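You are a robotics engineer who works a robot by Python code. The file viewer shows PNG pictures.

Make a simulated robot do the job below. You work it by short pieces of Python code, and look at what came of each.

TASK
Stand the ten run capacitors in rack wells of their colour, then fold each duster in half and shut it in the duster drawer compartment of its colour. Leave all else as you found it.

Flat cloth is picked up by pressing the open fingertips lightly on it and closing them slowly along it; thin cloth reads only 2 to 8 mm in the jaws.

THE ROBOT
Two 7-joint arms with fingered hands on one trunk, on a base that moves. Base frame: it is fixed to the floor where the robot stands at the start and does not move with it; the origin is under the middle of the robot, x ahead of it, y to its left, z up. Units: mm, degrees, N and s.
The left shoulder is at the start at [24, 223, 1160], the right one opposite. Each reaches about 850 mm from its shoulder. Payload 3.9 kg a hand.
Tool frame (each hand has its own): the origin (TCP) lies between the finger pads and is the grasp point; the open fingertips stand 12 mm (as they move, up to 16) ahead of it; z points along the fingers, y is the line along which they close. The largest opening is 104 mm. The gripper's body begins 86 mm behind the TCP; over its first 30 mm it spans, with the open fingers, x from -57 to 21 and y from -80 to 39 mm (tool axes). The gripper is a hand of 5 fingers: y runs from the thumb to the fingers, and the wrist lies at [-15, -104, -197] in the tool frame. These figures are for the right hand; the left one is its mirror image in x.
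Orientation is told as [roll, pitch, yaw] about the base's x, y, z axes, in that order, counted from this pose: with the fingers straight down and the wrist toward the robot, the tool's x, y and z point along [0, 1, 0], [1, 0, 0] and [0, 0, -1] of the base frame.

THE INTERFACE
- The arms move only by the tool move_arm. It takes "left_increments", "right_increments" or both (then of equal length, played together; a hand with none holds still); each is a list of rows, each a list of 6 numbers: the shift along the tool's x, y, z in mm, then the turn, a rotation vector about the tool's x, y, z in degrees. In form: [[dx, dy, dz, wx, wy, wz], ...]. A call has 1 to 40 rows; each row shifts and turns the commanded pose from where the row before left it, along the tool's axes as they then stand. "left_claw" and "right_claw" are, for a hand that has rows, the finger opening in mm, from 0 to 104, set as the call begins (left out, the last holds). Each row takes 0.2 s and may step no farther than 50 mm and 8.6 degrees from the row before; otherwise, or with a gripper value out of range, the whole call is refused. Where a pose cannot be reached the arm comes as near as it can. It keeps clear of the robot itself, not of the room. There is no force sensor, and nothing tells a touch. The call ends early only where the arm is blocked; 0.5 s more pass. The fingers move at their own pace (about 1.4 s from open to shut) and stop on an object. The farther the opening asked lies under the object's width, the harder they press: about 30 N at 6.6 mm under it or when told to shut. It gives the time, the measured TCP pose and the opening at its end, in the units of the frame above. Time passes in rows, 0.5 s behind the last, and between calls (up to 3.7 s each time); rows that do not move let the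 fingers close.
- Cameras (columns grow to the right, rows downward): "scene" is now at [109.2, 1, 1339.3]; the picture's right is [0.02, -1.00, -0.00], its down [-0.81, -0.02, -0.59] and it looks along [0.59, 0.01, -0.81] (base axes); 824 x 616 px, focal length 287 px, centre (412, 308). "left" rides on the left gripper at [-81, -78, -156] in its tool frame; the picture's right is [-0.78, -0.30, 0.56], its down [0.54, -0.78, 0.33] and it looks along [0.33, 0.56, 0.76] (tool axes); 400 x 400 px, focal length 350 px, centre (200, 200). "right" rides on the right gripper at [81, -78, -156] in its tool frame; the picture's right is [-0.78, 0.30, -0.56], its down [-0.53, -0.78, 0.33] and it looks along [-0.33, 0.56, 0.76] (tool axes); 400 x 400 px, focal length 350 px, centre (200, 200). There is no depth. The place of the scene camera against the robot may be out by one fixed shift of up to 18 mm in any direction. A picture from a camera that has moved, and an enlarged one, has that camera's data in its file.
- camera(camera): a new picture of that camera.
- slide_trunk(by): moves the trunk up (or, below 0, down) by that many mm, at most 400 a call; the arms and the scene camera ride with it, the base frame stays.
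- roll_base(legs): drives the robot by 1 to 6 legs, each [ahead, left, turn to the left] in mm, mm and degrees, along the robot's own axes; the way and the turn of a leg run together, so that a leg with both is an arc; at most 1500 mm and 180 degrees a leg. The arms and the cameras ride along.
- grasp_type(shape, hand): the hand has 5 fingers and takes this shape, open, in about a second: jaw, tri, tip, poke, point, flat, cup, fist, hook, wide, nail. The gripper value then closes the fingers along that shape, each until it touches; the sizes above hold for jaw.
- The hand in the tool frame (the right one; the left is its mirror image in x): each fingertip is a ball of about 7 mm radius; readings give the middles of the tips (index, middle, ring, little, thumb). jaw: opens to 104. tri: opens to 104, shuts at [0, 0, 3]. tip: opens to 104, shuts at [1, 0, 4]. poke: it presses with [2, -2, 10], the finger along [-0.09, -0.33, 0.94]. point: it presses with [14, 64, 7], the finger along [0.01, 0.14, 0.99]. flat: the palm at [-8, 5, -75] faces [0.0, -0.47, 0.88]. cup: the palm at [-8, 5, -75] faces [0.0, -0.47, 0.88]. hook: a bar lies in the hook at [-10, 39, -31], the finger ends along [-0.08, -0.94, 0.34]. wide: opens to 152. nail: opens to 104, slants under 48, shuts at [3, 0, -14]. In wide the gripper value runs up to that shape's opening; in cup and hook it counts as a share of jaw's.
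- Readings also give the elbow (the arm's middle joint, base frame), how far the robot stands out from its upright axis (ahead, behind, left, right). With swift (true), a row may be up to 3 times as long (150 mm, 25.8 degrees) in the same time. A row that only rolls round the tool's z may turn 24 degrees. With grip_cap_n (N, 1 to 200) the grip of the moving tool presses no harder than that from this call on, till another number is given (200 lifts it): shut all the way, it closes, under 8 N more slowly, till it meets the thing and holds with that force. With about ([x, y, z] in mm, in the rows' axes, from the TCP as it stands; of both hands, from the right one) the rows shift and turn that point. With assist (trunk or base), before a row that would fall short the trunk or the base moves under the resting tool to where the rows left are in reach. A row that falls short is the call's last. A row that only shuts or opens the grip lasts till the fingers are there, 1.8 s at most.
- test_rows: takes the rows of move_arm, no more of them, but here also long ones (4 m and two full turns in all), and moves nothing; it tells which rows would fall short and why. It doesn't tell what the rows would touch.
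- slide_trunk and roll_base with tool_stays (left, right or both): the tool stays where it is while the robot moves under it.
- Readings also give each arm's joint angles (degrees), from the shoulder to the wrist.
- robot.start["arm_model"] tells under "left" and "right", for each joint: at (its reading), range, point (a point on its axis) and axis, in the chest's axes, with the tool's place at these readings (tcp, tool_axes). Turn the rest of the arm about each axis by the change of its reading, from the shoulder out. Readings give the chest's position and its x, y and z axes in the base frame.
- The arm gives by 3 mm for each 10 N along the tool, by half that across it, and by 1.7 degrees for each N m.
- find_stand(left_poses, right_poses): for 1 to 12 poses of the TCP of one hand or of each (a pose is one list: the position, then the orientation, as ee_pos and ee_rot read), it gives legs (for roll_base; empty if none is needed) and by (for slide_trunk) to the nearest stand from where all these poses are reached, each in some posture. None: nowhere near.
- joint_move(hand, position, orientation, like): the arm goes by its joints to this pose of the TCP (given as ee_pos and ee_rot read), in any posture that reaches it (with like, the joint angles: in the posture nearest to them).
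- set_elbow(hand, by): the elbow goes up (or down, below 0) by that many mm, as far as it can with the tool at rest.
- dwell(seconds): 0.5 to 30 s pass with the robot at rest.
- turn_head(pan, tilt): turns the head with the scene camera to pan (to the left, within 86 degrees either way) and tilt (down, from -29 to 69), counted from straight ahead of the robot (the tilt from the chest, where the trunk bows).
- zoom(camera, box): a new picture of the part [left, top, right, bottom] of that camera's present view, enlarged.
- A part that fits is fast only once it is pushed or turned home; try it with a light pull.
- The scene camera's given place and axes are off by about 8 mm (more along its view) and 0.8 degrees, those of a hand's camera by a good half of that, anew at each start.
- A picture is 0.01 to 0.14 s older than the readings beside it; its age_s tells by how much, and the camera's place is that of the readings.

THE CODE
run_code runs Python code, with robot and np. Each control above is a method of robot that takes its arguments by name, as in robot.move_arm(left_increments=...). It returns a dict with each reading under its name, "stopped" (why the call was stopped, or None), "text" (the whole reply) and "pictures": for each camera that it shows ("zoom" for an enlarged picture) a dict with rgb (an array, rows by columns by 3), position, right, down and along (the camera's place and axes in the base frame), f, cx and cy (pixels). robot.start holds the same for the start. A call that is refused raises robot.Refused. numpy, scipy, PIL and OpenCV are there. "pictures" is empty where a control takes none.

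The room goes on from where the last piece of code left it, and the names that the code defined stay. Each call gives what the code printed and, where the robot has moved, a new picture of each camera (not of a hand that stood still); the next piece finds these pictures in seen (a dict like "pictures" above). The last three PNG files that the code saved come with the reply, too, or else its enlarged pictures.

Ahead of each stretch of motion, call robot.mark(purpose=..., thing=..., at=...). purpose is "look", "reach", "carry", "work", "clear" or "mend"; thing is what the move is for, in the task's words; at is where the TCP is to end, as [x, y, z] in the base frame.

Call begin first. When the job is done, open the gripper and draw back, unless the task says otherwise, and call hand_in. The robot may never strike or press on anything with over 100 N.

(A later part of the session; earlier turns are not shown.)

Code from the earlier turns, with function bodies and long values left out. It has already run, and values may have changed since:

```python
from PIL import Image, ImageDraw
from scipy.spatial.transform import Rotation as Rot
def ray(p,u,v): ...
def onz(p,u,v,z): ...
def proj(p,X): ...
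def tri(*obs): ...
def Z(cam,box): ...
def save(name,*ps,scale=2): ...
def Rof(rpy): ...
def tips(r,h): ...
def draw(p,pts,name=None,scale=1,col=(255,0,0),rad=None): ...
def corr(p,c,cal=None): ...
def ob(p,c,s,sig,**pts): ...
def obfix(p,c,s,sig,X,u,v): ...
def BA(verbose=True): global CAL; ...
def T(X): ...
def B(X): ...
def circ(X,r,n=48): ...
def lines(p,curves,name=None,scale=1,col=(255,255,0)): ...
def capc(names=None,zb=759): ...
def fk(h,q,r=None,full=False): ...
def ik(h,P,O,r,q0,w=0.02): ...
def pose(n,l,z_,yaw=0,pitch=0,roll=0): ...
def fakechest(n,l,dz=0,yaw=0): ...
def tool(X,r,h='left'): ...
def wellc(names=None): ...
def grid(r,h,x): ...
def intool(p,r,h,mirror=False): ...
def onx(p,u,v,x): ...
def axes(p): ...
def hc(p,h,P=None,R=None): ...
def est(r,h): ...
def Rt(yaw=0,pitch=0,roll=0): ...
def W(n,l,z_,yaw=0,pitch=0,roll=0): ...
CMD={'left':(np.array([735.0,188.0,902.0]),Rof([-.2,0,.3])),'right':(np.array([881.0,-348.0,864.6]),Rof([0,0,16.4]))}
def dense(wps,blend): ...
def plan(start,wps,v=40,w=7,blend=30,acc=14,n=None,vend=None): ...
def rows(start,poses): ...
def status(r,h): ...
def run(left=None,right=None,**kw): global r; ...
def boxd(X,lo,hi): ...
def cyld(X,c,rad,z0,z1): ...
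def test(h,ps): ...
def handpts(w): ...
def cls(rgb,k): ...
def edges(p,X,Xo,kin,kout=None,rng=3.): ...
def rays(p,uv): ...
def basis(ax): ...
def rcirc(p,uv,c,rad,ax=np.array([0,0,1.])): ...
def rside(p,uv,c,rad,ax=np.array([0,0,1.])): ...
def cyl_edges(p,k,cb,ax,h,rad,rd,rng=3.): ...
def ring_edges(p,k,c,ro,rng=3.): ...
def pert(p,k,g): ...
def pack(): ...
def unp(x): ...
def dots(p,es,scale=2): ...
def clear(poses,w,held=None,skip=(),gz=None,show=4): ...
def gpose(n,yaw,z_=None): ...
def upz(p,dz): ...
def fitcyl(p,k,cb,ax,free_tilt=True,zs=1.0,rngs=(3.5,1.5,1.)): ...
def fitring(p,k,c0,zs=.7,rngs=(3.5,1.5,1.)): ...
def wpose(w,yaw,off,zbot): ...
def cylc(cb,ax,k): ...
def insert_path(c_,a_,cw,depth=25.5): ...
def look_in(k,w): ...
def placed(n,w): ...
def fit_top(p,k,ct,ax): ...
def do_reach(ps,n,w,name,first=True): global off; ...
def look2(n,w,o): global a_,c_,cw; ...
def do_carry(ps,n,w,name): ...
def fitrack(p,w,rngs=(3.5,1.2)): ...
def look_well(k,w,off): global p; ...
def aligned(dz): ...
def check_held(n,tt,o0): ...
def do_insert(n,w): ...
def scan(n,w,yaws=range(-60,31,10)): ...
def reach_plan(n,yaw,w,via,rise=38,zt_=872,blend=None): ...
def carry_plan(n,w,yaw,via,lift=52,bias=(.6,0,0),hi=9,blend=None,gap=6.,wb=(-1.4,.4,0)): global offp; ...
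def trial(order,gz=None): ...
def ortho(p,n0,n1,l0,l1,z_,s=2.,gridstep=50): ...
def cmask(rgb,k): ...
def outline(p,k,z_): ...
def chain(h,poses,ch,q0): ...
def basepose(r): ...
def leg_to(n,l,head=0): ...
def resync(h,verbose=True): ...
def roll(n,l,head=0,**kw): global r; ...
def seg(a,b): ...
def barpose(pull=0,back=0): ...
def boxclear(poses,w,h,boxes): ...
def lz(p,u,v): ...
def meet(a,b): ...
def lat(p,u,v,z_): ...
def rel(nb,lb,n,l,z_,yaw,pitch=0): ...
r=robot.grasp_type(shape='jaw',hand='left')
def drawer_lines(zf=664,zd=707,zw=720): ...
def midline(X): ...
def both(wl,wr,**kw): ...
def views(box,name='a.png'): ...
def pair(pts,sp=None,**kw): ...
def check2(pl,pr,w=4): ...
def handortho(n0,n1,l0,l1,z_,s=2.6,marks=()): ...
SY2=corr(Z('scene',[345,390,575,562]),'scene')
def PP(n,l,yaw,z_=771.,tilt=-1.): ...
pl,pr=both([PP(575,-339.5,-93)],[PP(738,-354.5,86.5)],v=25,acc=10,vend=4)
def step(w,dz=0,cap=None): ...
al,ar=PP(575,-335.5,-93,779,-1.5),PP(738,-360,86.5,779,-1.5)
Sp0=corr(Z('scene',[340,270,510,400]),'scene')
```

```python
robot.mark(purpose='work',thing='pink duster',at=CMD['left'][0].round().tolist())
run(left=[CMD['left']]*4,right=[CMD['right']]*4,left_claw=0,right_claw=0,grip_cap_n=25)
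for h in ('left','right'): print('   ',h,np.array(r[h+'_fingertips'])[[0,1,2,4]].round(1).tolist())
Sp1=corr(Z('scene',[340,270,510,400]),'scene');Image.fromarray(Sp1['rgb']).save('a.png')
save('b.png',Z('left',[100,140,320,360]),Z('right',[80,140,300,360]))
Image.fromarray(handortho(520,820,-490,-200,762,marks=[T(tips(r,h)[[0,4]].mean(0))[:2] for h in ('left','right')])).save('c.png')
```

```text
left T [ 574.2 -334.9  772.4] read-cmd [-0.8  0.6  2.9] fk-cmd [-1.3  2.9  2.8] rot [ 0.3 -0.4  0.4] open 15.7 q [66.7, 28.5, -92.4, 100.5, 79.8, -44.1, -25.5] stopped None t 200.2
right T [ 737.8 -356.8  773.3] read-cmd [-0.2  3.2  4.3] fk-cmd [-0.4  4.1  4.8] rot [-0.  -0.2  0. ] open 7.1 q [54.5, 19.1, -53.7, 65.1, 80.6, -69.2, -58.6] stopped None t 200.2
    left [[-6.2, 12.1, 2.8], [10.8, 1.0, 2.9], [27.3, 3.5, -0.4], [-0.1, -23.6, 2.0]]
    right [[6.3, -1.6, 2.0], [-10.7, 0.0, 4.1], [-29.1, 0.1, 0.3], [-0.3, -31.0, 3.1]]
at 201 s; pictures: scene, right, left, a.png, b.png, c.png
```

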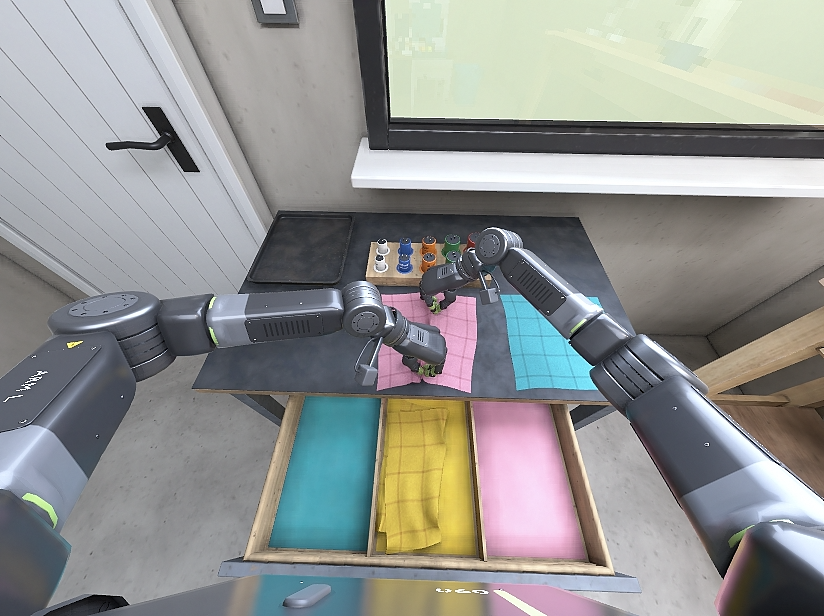

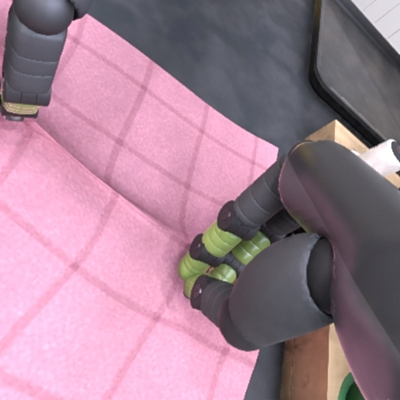

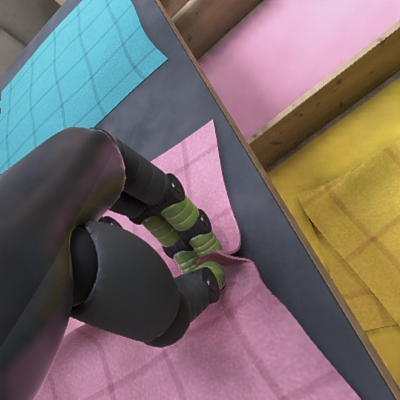

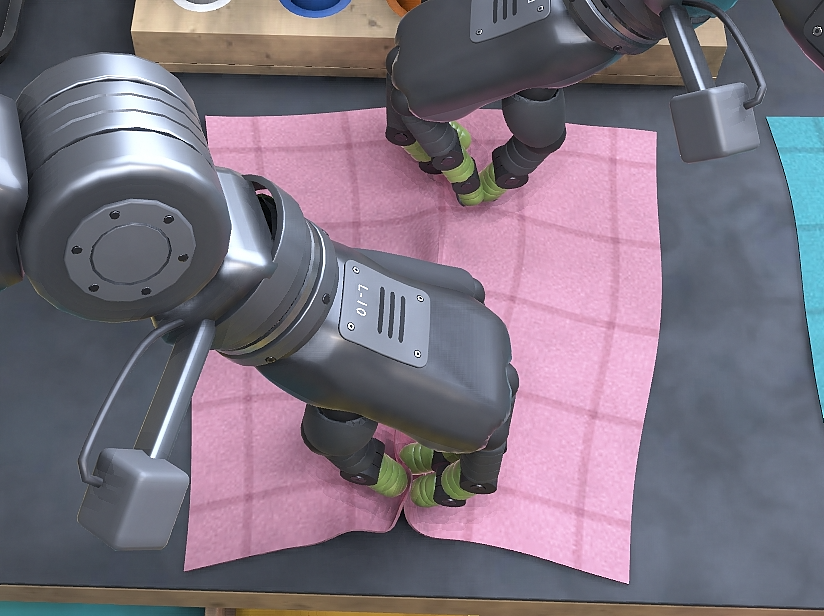

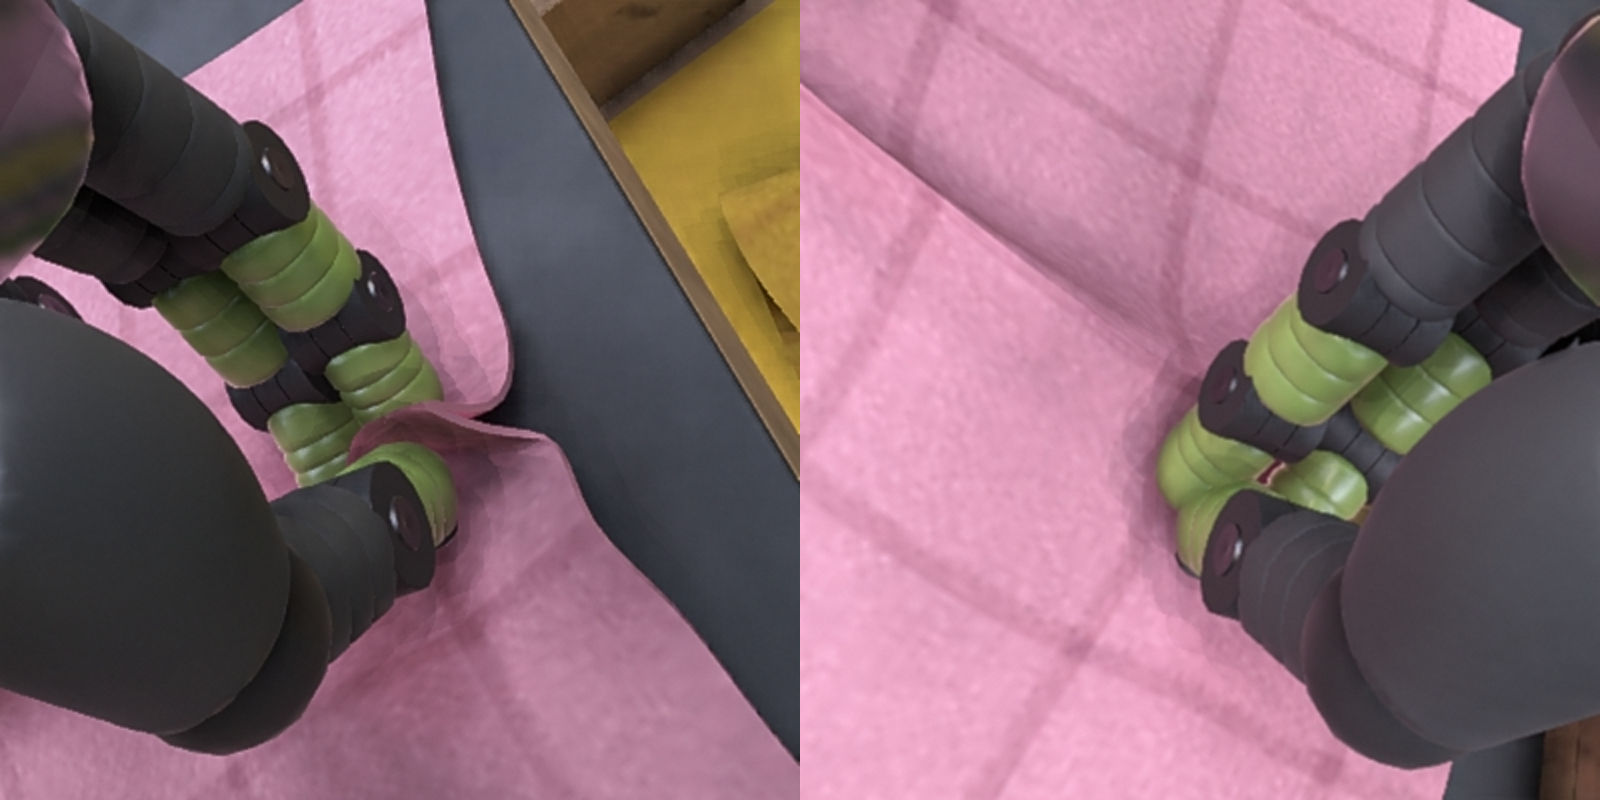

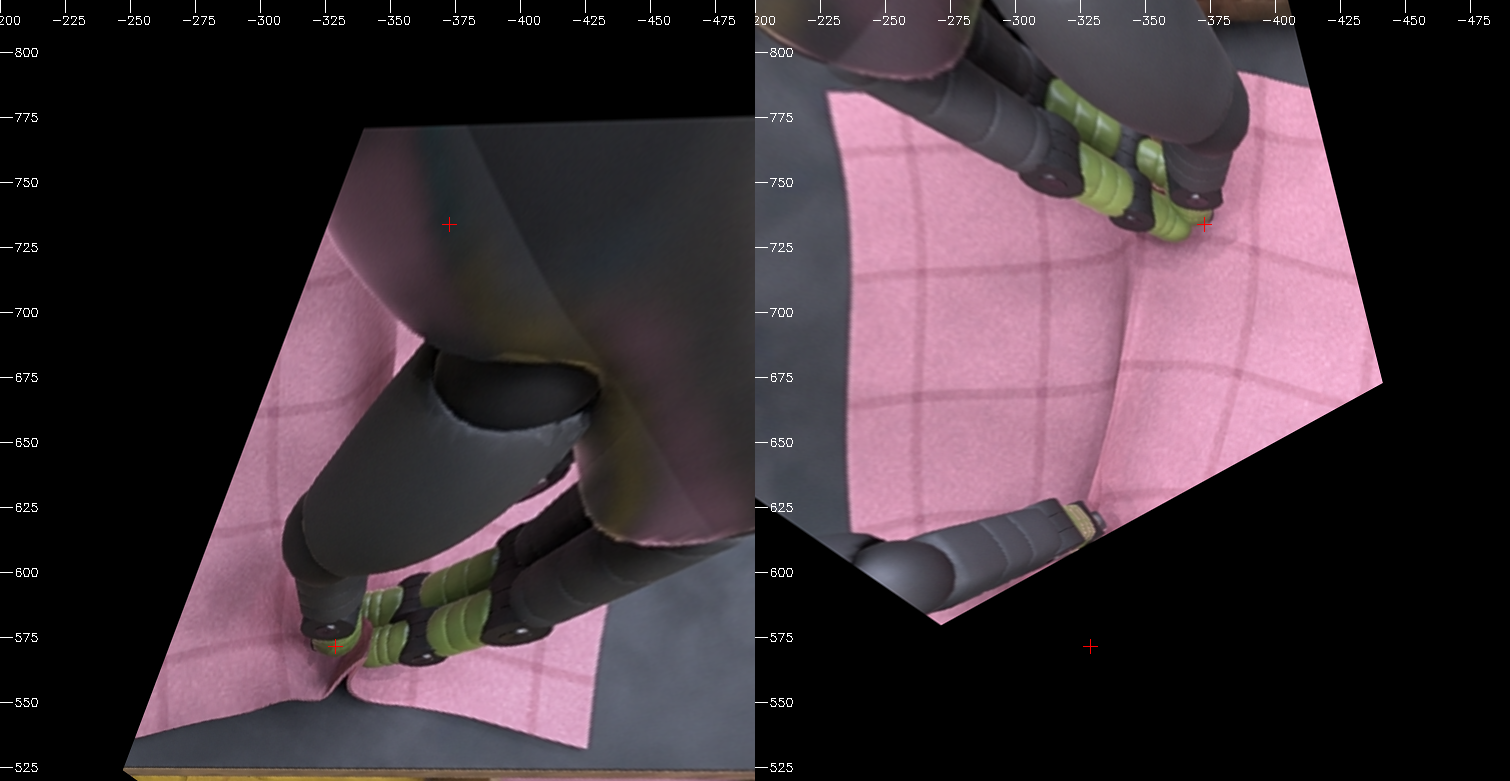

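```python
robot.mark(purpose='mend',thing='pink duster',at=B([738,-350,770]).round().tolist())
ar=PP(738,-352,86,781,-.4)
run(right=[upz(CMD['right'],7),ar,ar,ar,upz(ar,-6),upz(ar,-10),upz(ar,-12)],right_claw=44)
print(np.array(r['right_fingertips'])[[0,1,2,4]].round(1).tolist(),np.array(r['left_fingertips'])[[0,1,2,4]].round(1).tolist())
Sp0=corr(Z('scene',[340,270,510,400]),'scene');Image.fromarray(Sp0['rgb']).save('a.png')
save('b.png',Z('left',[100,140,320,360]),Z('right',[80,140,300,360]))
```

```text
right T [ 737.1 -349.9  772.8] read-cmd [-0.9  2.1  3.8] fk-cmd [-1.3  3.1  4.3] rot [ 0.1 -0.1  0. ] open 43.5 q [54.7, 18.2, -54.2, 65.2, 79.2, -69.1, -56.8] stopped None t 202.5
[[6.1, 29.3, 4.1], [-10.8, 29.8, 4.3], [-28.8, 30.0, 0.5], [1.0, -30.0, 3.0]] [[-4.9, 4.3, 3.0], [8.8, -1.4, 4.3], [27.7, 0.0, 0.9], [-2.4, -9.9, 1.1]]
at 203 s; pictures: scene, right, left, a.png, b.png
```

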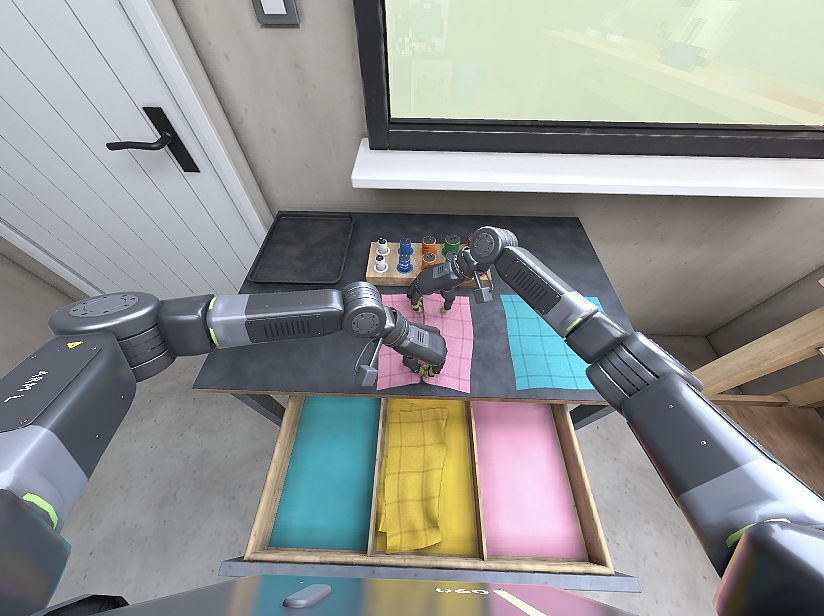

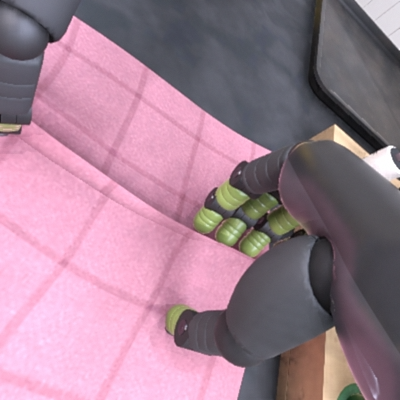

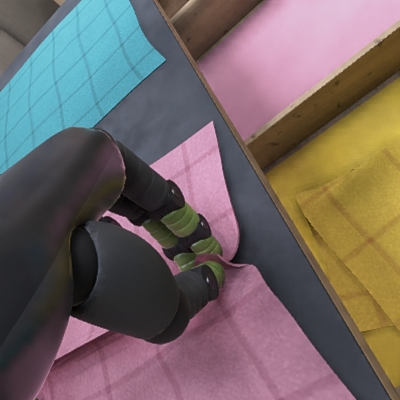

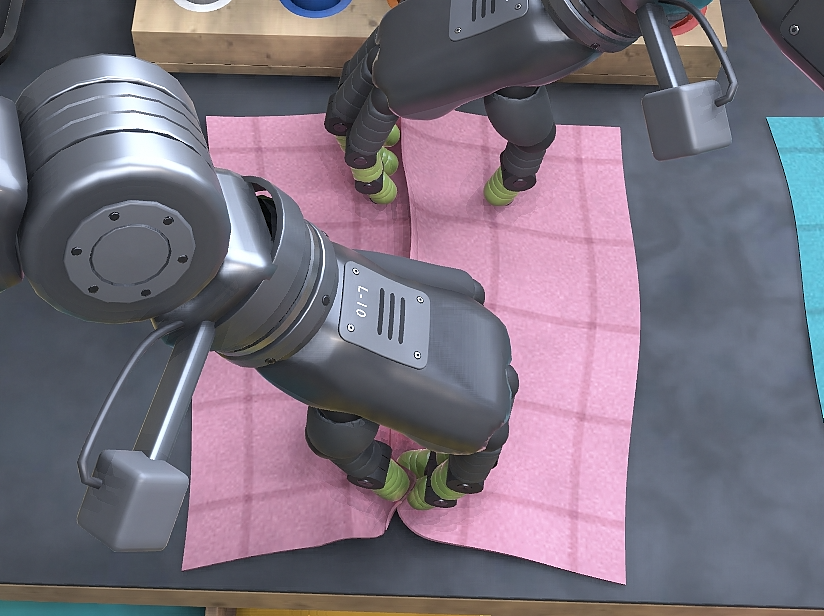

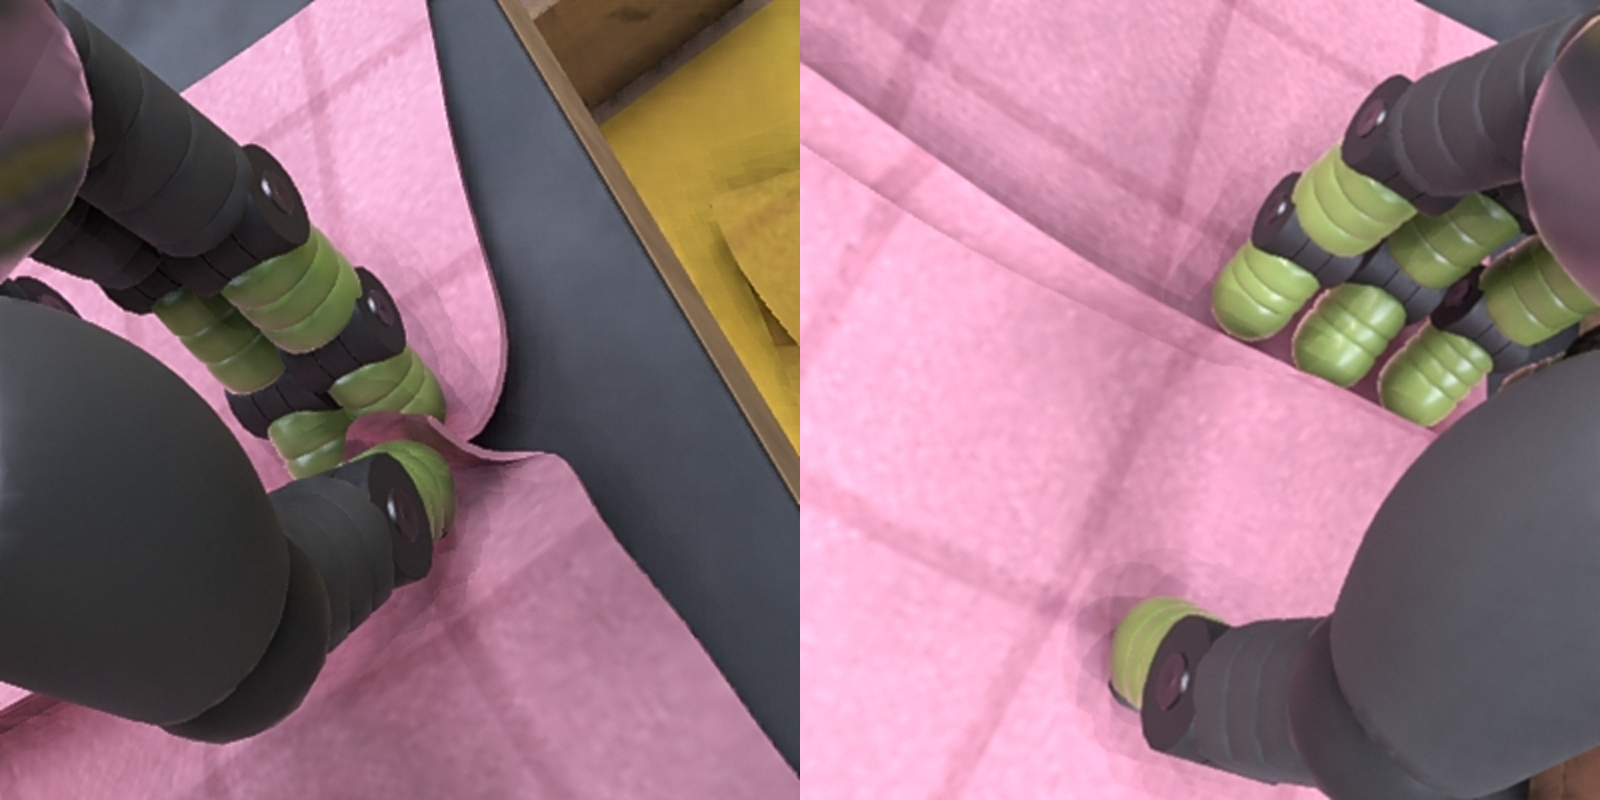

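```python
robot.mark(purpose='work',thing='pink duster',at=CMD['right'][0].round().tolist())
run(right=[upz(CMD['right'],1)]*8,right_claw=0)
for h in ('left','right'): print('   ',h,np.array(r[h+'_fingertips'])[[0,1,2,4]].round(1).tolist())
Sp1=corr(Z('scene',[340,270,510,400]),'scene');Image.fromarray(Sp1['rgb']).save('a.png')
save('b.png',Z('left',[100,140,320,360]),Z('right',[80,140,300,360]))
Image.fromarray(np.hstack([handortho(520,820,-490,-200,762,2.,marks=[T(tips(r,h)[[0,4]].mean(0))[:2] for h in ('left','right')]),ortho(Sp1,520,820,-490,-200,762,2.,25)])).save('c.png')
```

```text
right T [ 738.2 -348.6  773.1] read-cmd [0.2 3.4 3.1] fk-cmd [-1.8  5.7  5.4] rot [ 0.3 -0.1  0. ] open 8.6 q [54.7, 18.1, -54.1, 65.2, 79.4, -68.9, -57.0] stopped None t 204.7
    left [[-6.4, 3.6, 2.4], [8.8, -1.4, 4.3], [27.7, 0.0, 0.9], [-2.2, -8.5, -0.1]]
    right [[5.0, 5.7, 2.4], [-11.3, 3.3, 3.0], [-27.8, 1.2, 0.3], [0.8, -10.3, -0.6]]
at 206 s; pictures: scene, right, a.png, b.png, c.png
```

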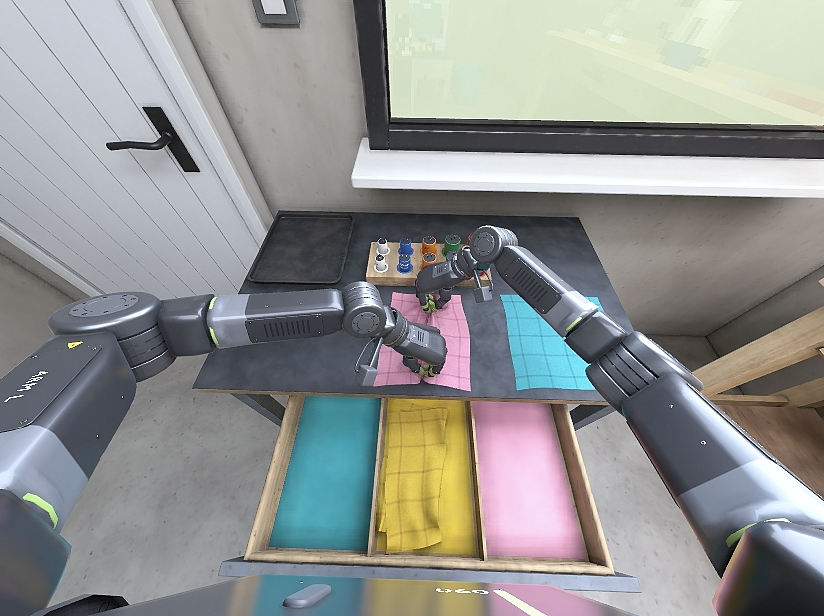

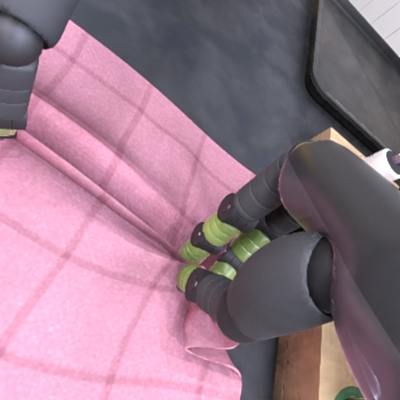

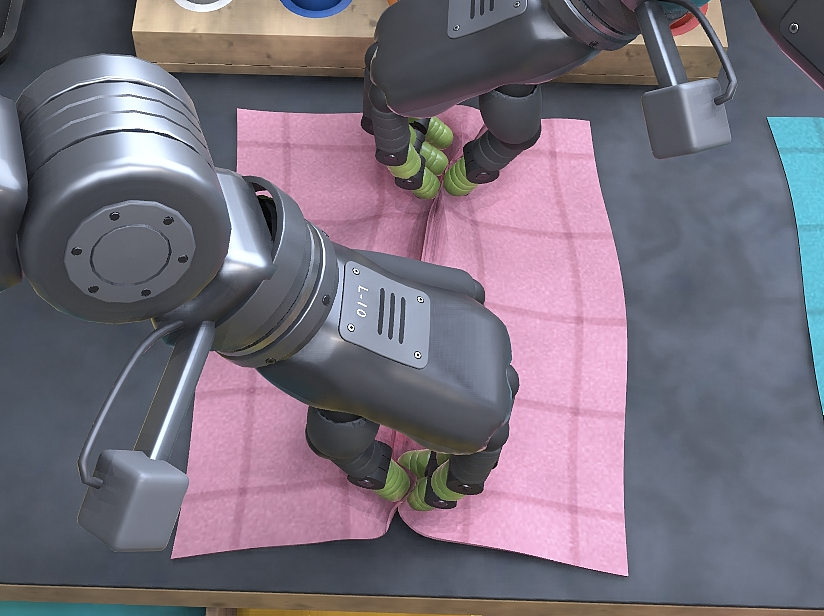

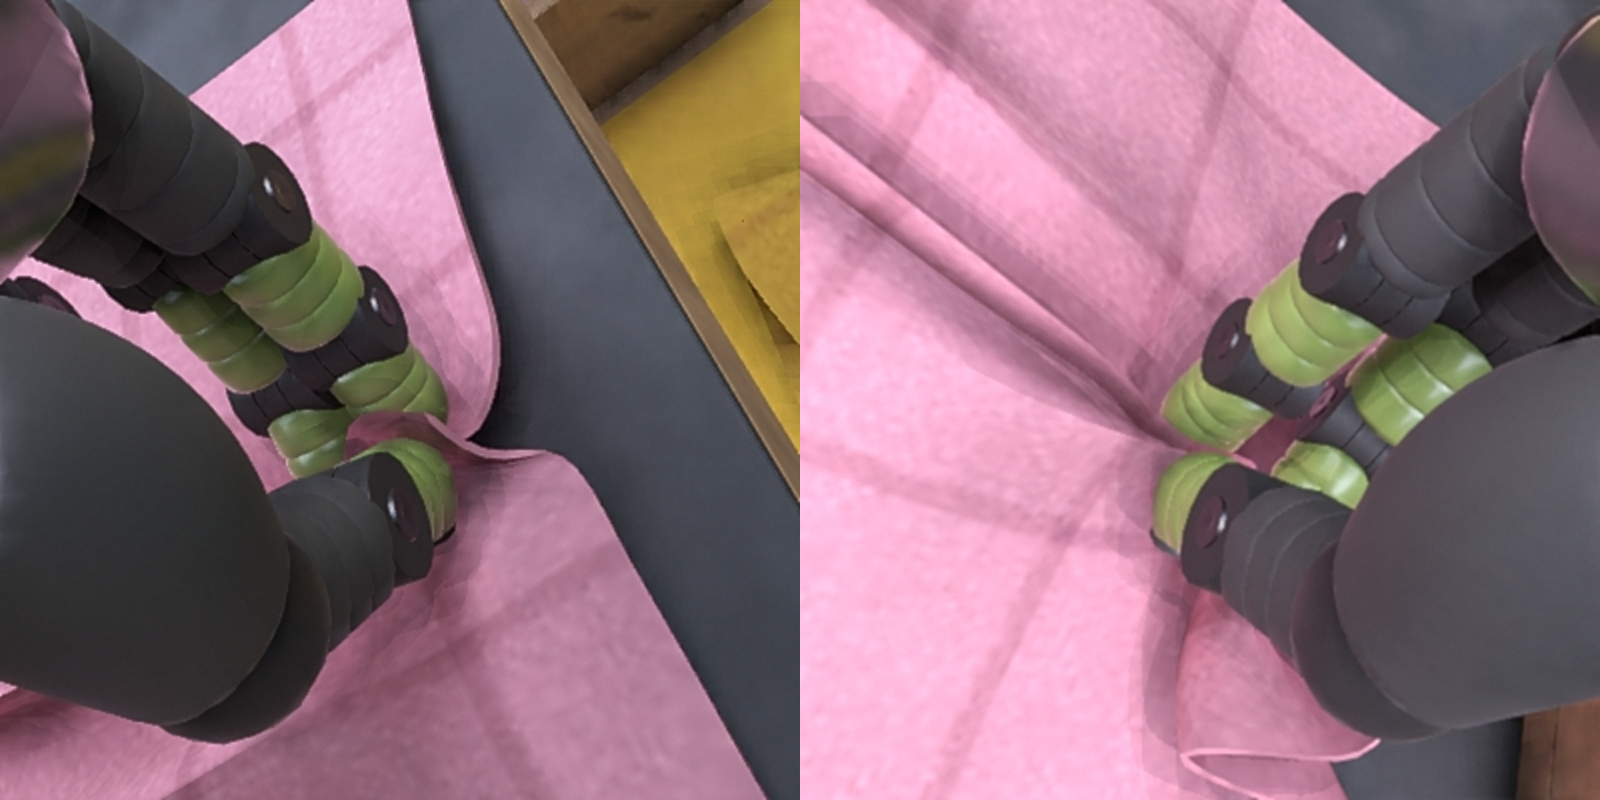

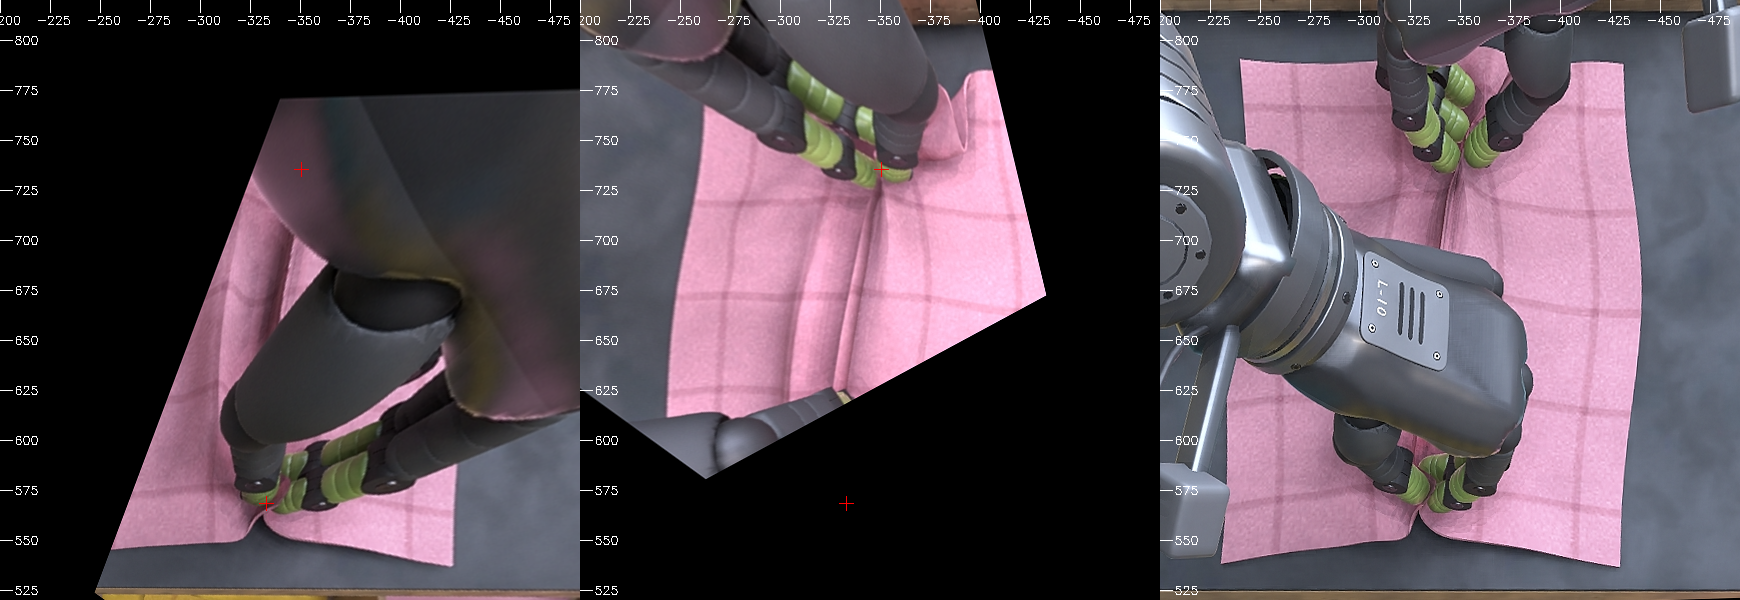

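```python
pl,pr=both([W(574,-342,893,-90)],[W(738,-344,893,89)],v=18,acc=5);print(len(pl))
robot.mark(purpose='work',thing='pink duster',at=pl[-1][0].round().tolist())
run(left=pl,right=pr)
for h in ('left','right'): print('   ',h,np.array(r[h+'_fingertips'])[[0,1,2,4]].round(1).tolist())
views([340,240,540,400])
```

```text
10
left T [ 572.  -340.4  893.7] read-cmd [-2.   1.6  0.7] fk-cmd [-2.8  2.   2.8] rot [-0.1 -0.2 -0.1] open 1.8 q [79.9, 29.4, -87.3, 110.6, 84.7, -53.8, -11.4] stopped None t 208.2
right T [ 736.9 -340.8  894.3] read-cmd [-1.1  3.2  1.3] fk-cmd [-3.6  3.8  2.4] rot [ 0.1 -0.1 -0.2] open 0.3 q [64.6, 19.7, -52.6, 74.0, 83.0, -79.9, -47.0] stopped None t 208.2
    left [[-6.4, 3.6, 2.4], [8.8, -1.4, 4.3], [27.7, 0.0, 0.9], [-1.8, -8.6, 1.3]]
    right [[6.3, 5.4, 5.2], [-12.4, -4.1, 2.7], [-27.8, 0.4, 0.0], [2.7, -7.7, 1.5]]
at 209 s; pictures: scene, right, left, a.png
```

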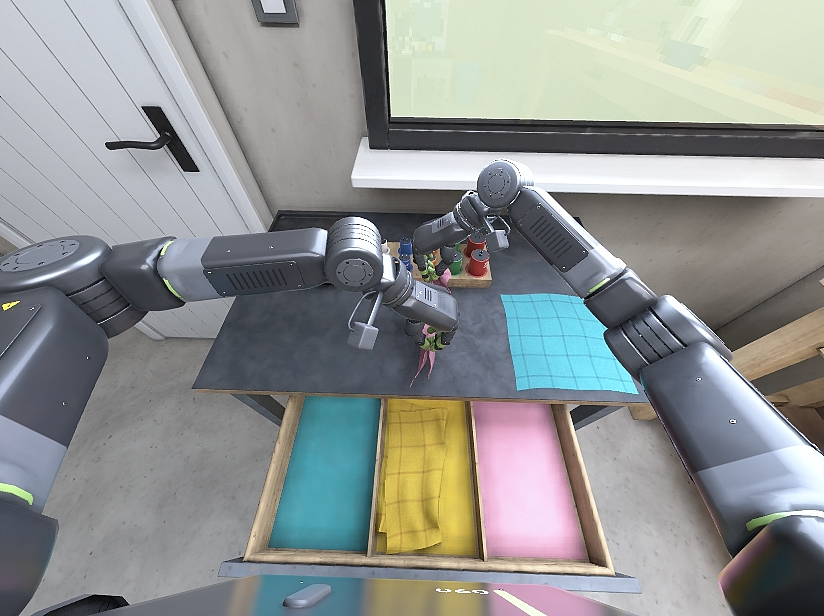

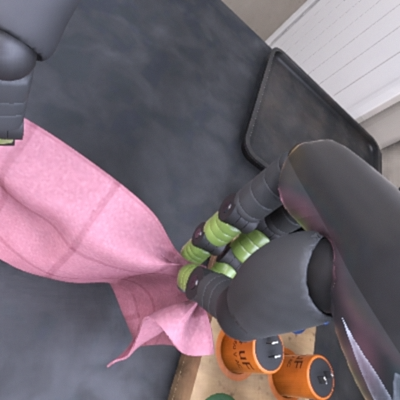

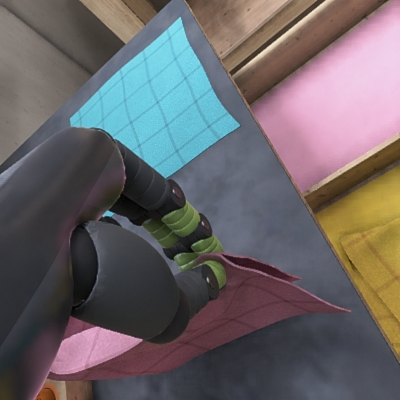

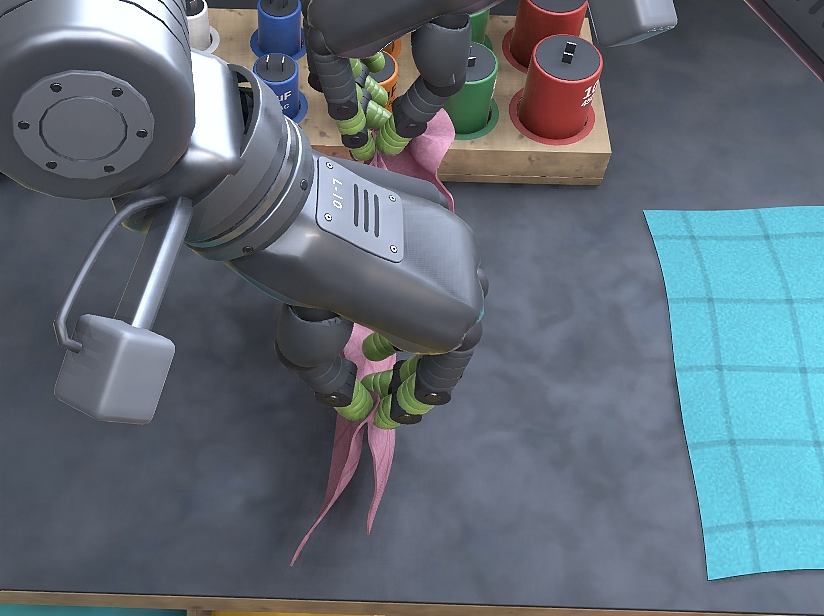

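```python
sz=corr(Z('scene',[340,240,540,400]),'scene');lc=hc(seen['left'],'left',*CMD['left'])
for a_,b_ in (((291,566),(351,310)),((368,535),(301,278))):
    X,e=tri((sz,*a_),(lc,*b_));print(T(X)-T(CMD['left'][0]),e)
robot.mark(purpose='carry',thing='pink duster',at=B([304,-575,682]).round().tolist())
roll(40,-383)
print(r['stands out'],T(r['right_elbow']))
```

```text
[-45.02  38.68 -89.58] [1.4, 1.4]
[ -21.15   -0.05 -107.52] [0.4, 0.4]
leg [-168.0, -78.2, 0.05] base [  41.69 -385.12    0.  ] 0.05000000000000071 took 4.5 None
left T [ 405.6 -419.   895.8] read-cmd [ 0.3 -0.5  0.9] fk-cmd [-0.9  0.5  0.6] rot [-0. -0.  0.] open 1.8 q [79.9, 29.4, -87.3, 110.5, 84.7, -53.8, -11.5] stopped None t 212.7
right T [ 568.2 -420.8  892.3] read-cmd [ 0.1 -0.9 -0.7] fk-cmd [-0.9  0.9  0.7] rot [-0. -0. -0.] open 0.3 q [64.5, 19.7, -52.6, 73.8, 83.0, -79.9, -47.2] stopped None t 212.7
[596.0, 380.0, 427.0, 399.0] [ 345.13 -701.04 1022.6 ]
at 213 s; pictures: scene, right, left, 318_zoom.png
```

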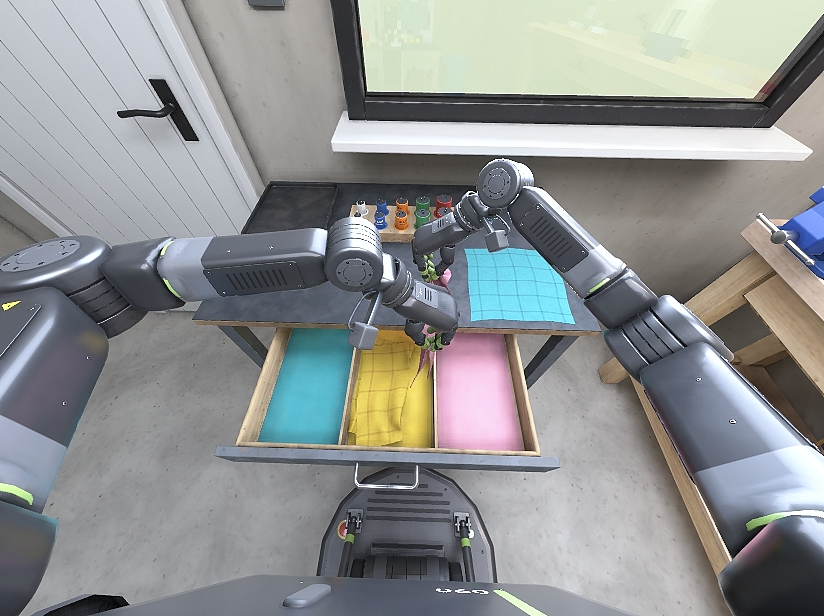

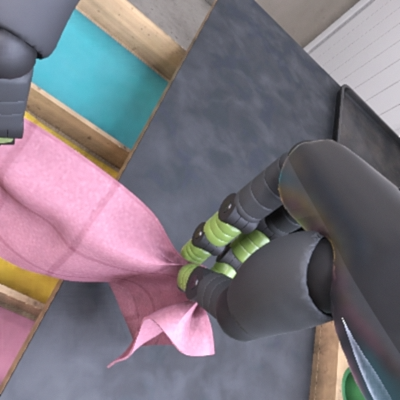

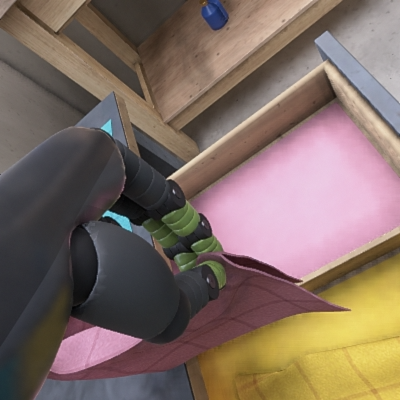

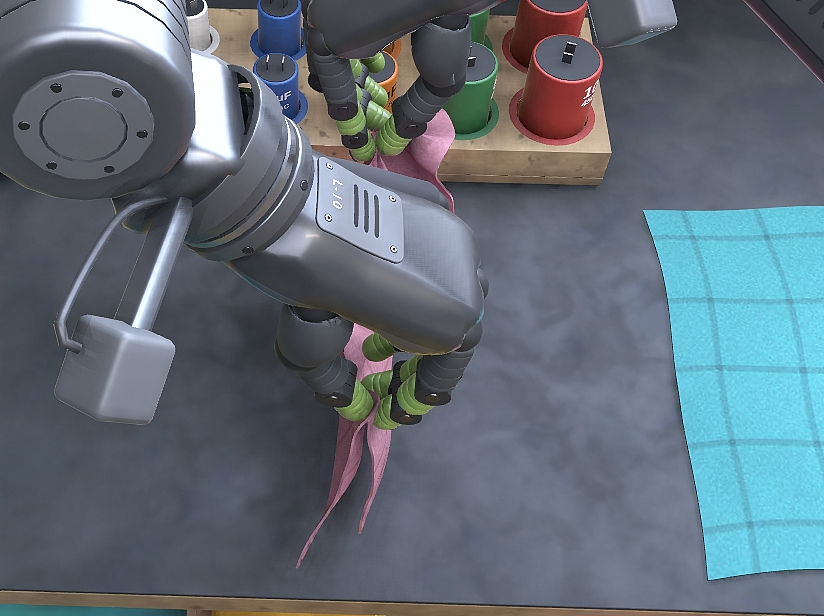

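```python
import inspect
print({h:(np.round(T(CMD[h][0]),1)) for h in CMD})
print(r['text'][:1500])
p=robot.camera(camera='scene')['pictures']['scene']
pl_=robot.camera(camera='left')['pictures']['left']
pr_=robot.camera(camera='right')['pictures']['right']
from PIL import Image
Image.fromarray(p['rgb']).save('s.png')
Image.fromarray(np.hstack([pl_['rgb'],pr_['rgb']])).save('h.png')
pl,pr=pair([(304,-417,885),(304,-417,778),(304,-481,745),(304,-536,706),(303,-574,682)],sp=np.array([160,0,0]),v=24,acc=7,vend=4,blend=40)
print(len(pl))
check2(pl,pr)
```

```text
{'left': array([ 405.3, -418.5,  894.9]), 'right': array([ 568., -420.,  893.])}
time_s: 212.7
left_ee_pos: [511.1, -280.8, 895.8]
left_ee_rot: [0.0, -0.1, -72.9]
left_opening: 1.8
left_shape: jaw
left_fingertips: [[-6.4, 3.6, 2.4], [8.8, -1.4, 4.3], [27.7, 0.0, 0.9], [42.5, 0.0, -12.6], [-1.8, -8.6, 1.3]]
left_joint angles: [79.9, 29.4, -87.3, 110.5, 84.7, -53.8, -11.5]
left_elbow: [339.5, 88.6, 1093.1]
right_ee_pos: [667.0, -234.6, 892.3]
right_ee_rot: [0.0, -0.1, 106.0]
right_opening: 0.3
right_shape: jaw
right_fingertips: [[6.3, 5.4, 5.2], [-12.4, -4.1, 2.7], [-27.8, 0.4, 0.0], [-43.0, 1.6, -11.5], [2.7, -7.7, 1.5]]
right_joint angles: [64.5, 19.7, -52.6, 73.8, 83.0, -79.9, -47.2]
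right_elbow: [536.5, -568.1, 1022.6]
trunk travel left (down, up): [-276.0, 116.0]
robot x, y, heading: [153.4, -355.7, 17.2]
stands out: [596.0, 380.0, 427.0, 399.0]
chest position: [136.6, -359.9, 1160.8]
chest axes: [[0.9545, 0.2936, -0.0516], [-0.294, 0.9558, 0.0], [0.0493, 0.0151, 0.9987]]
head pan, tilt: [1.2, 50.9]
20
20 L {'top': (169.0, 17, 36), 'front': (14.9, 19, 7), 'wl': (317.9, 9, 61), 'd1': (176.2, 9, 29), 'd2': (36.4, 11, 31), 'wr': (16.6, 19, 13), 'floor': (7.5, 19, 9)}
  R {'top': (8.8, 19, 36), 'front': (125.8, 19, 62), 'wl': (344.9, 8, 15), 'd1': (172.1, 9, 16), 'd2': (36.5, 11, 9), 'wr': (18.3, 19, 25), 'floor': (7.5, 19, 9)}
every row is in reach
at 214 s; pictures: scene, s.png, h.png
```

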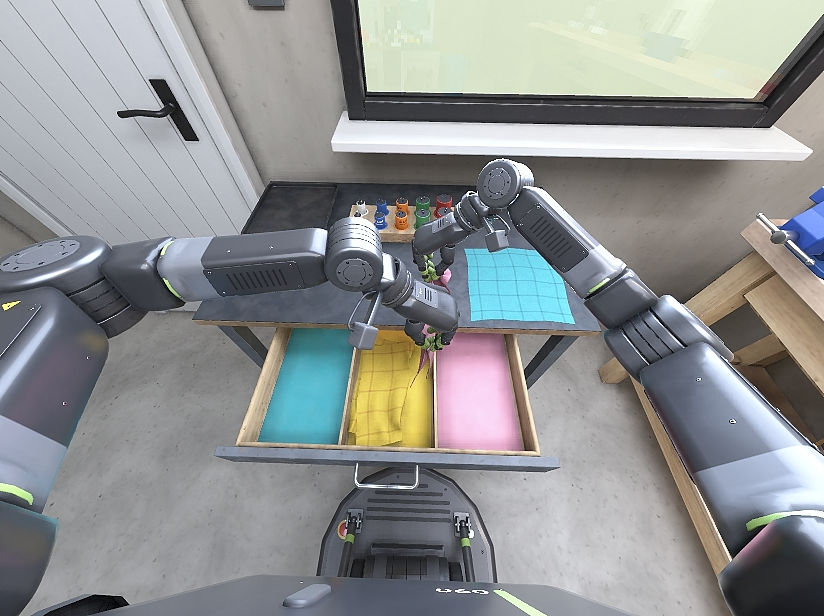

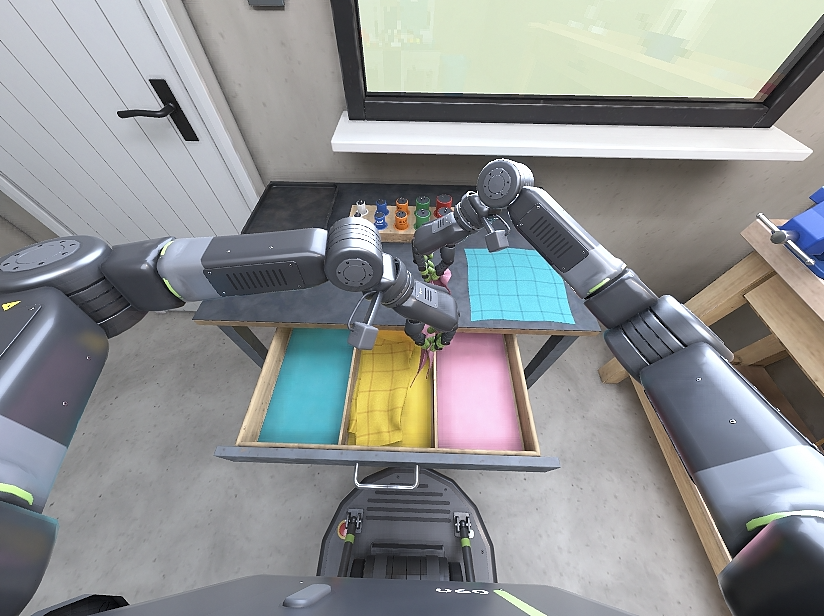

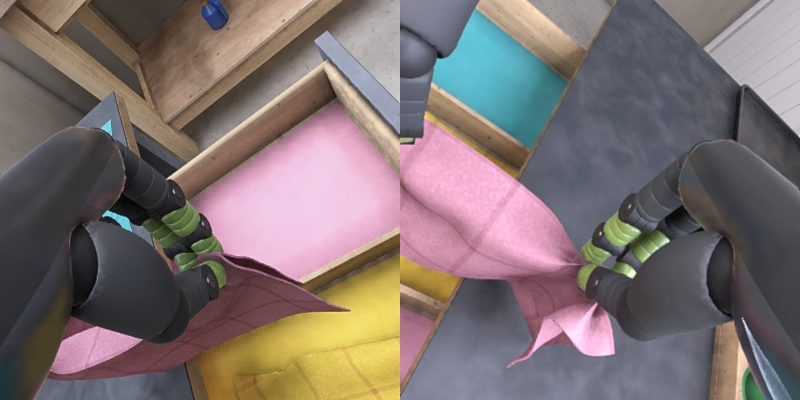

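```python
robot.mark(purpose='carry',thing='pink duster',at=[float(x) for x in B(np.array([305,-574,682.]))])
pl,pr=pair([(305,-417,885),(305,-417,778),(305,-481,745),(305,-536,706),(304,-574,682)],sp=np.array([160,0,0]),v=24,acc=7,vend=4,blend=40)
r=run(left=pl,right=pr)
print(r['stopped'],T(np.array(r['left_ee_pos'])),T(np.array(r['right_ee_pos'])),r['left_opening'],r['right_opening'])
handortho(230,600,-680,-380,666)
```

```text
left T [ 304.9 -575.9  682. ] read-cmd [ 0.9 -1.9  0. ] fk-cmd [-0.5 -0.8  1.5] rot [ 0.1 -0.2  0. ] open 1.9 q [54.2, 1.1, -100.6, 85.8, 48.9, -41.3, 3.8] stopped None t 218.2
right T [ 465.6 -573.5  684.3] read-cmd [1.6 0.5 2.3] fk-cmd [-0.9  0.9  4.1] rot [ 0.4 -0.1 -0.1] open 0.3 q [35.2, 40.6, -50.5, 81.3, 86.6, -63.5, -71.4] stopped None t 218.2
None [ 304.93 -575.92  682.  ] [ 465.59 -573.49  684.3 ] 1.9 0.3
at 218 s; pictures: scene, right, left
```

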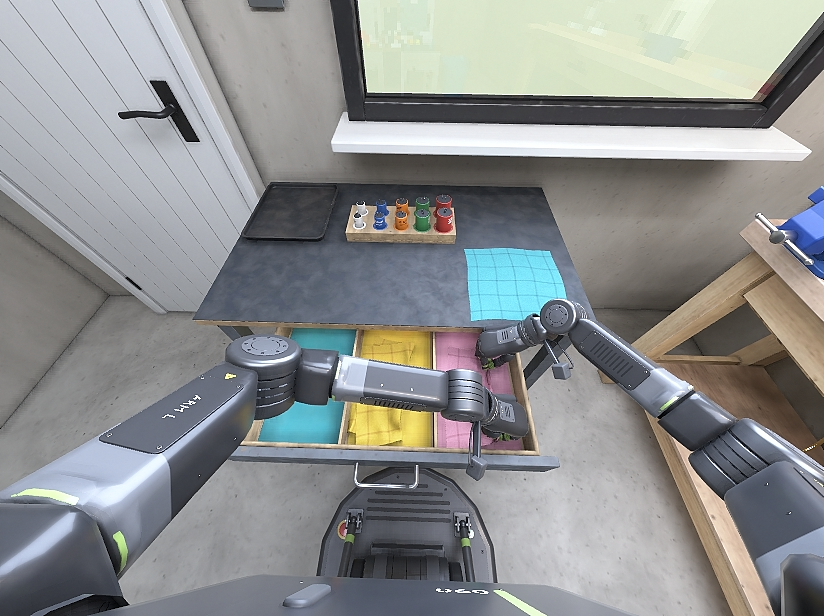

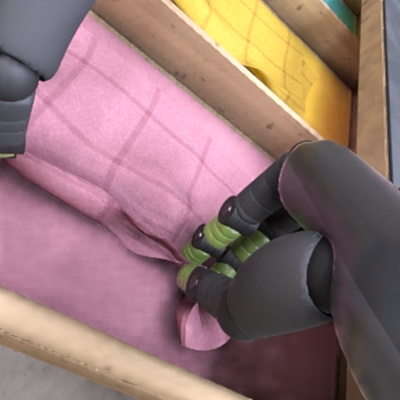

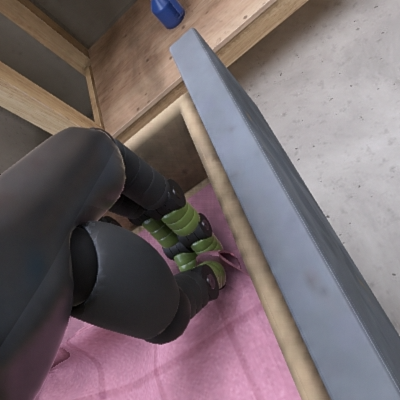

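```python
a=Z('scene',[400,310,560,470]); b=Z('right',[0,0,400,400]); c=Z('left',[0,100,400,400])
```

```text
at 218 s; pictures: 330_zoom.png, 331_zoom.png, 332_zoom.png
```

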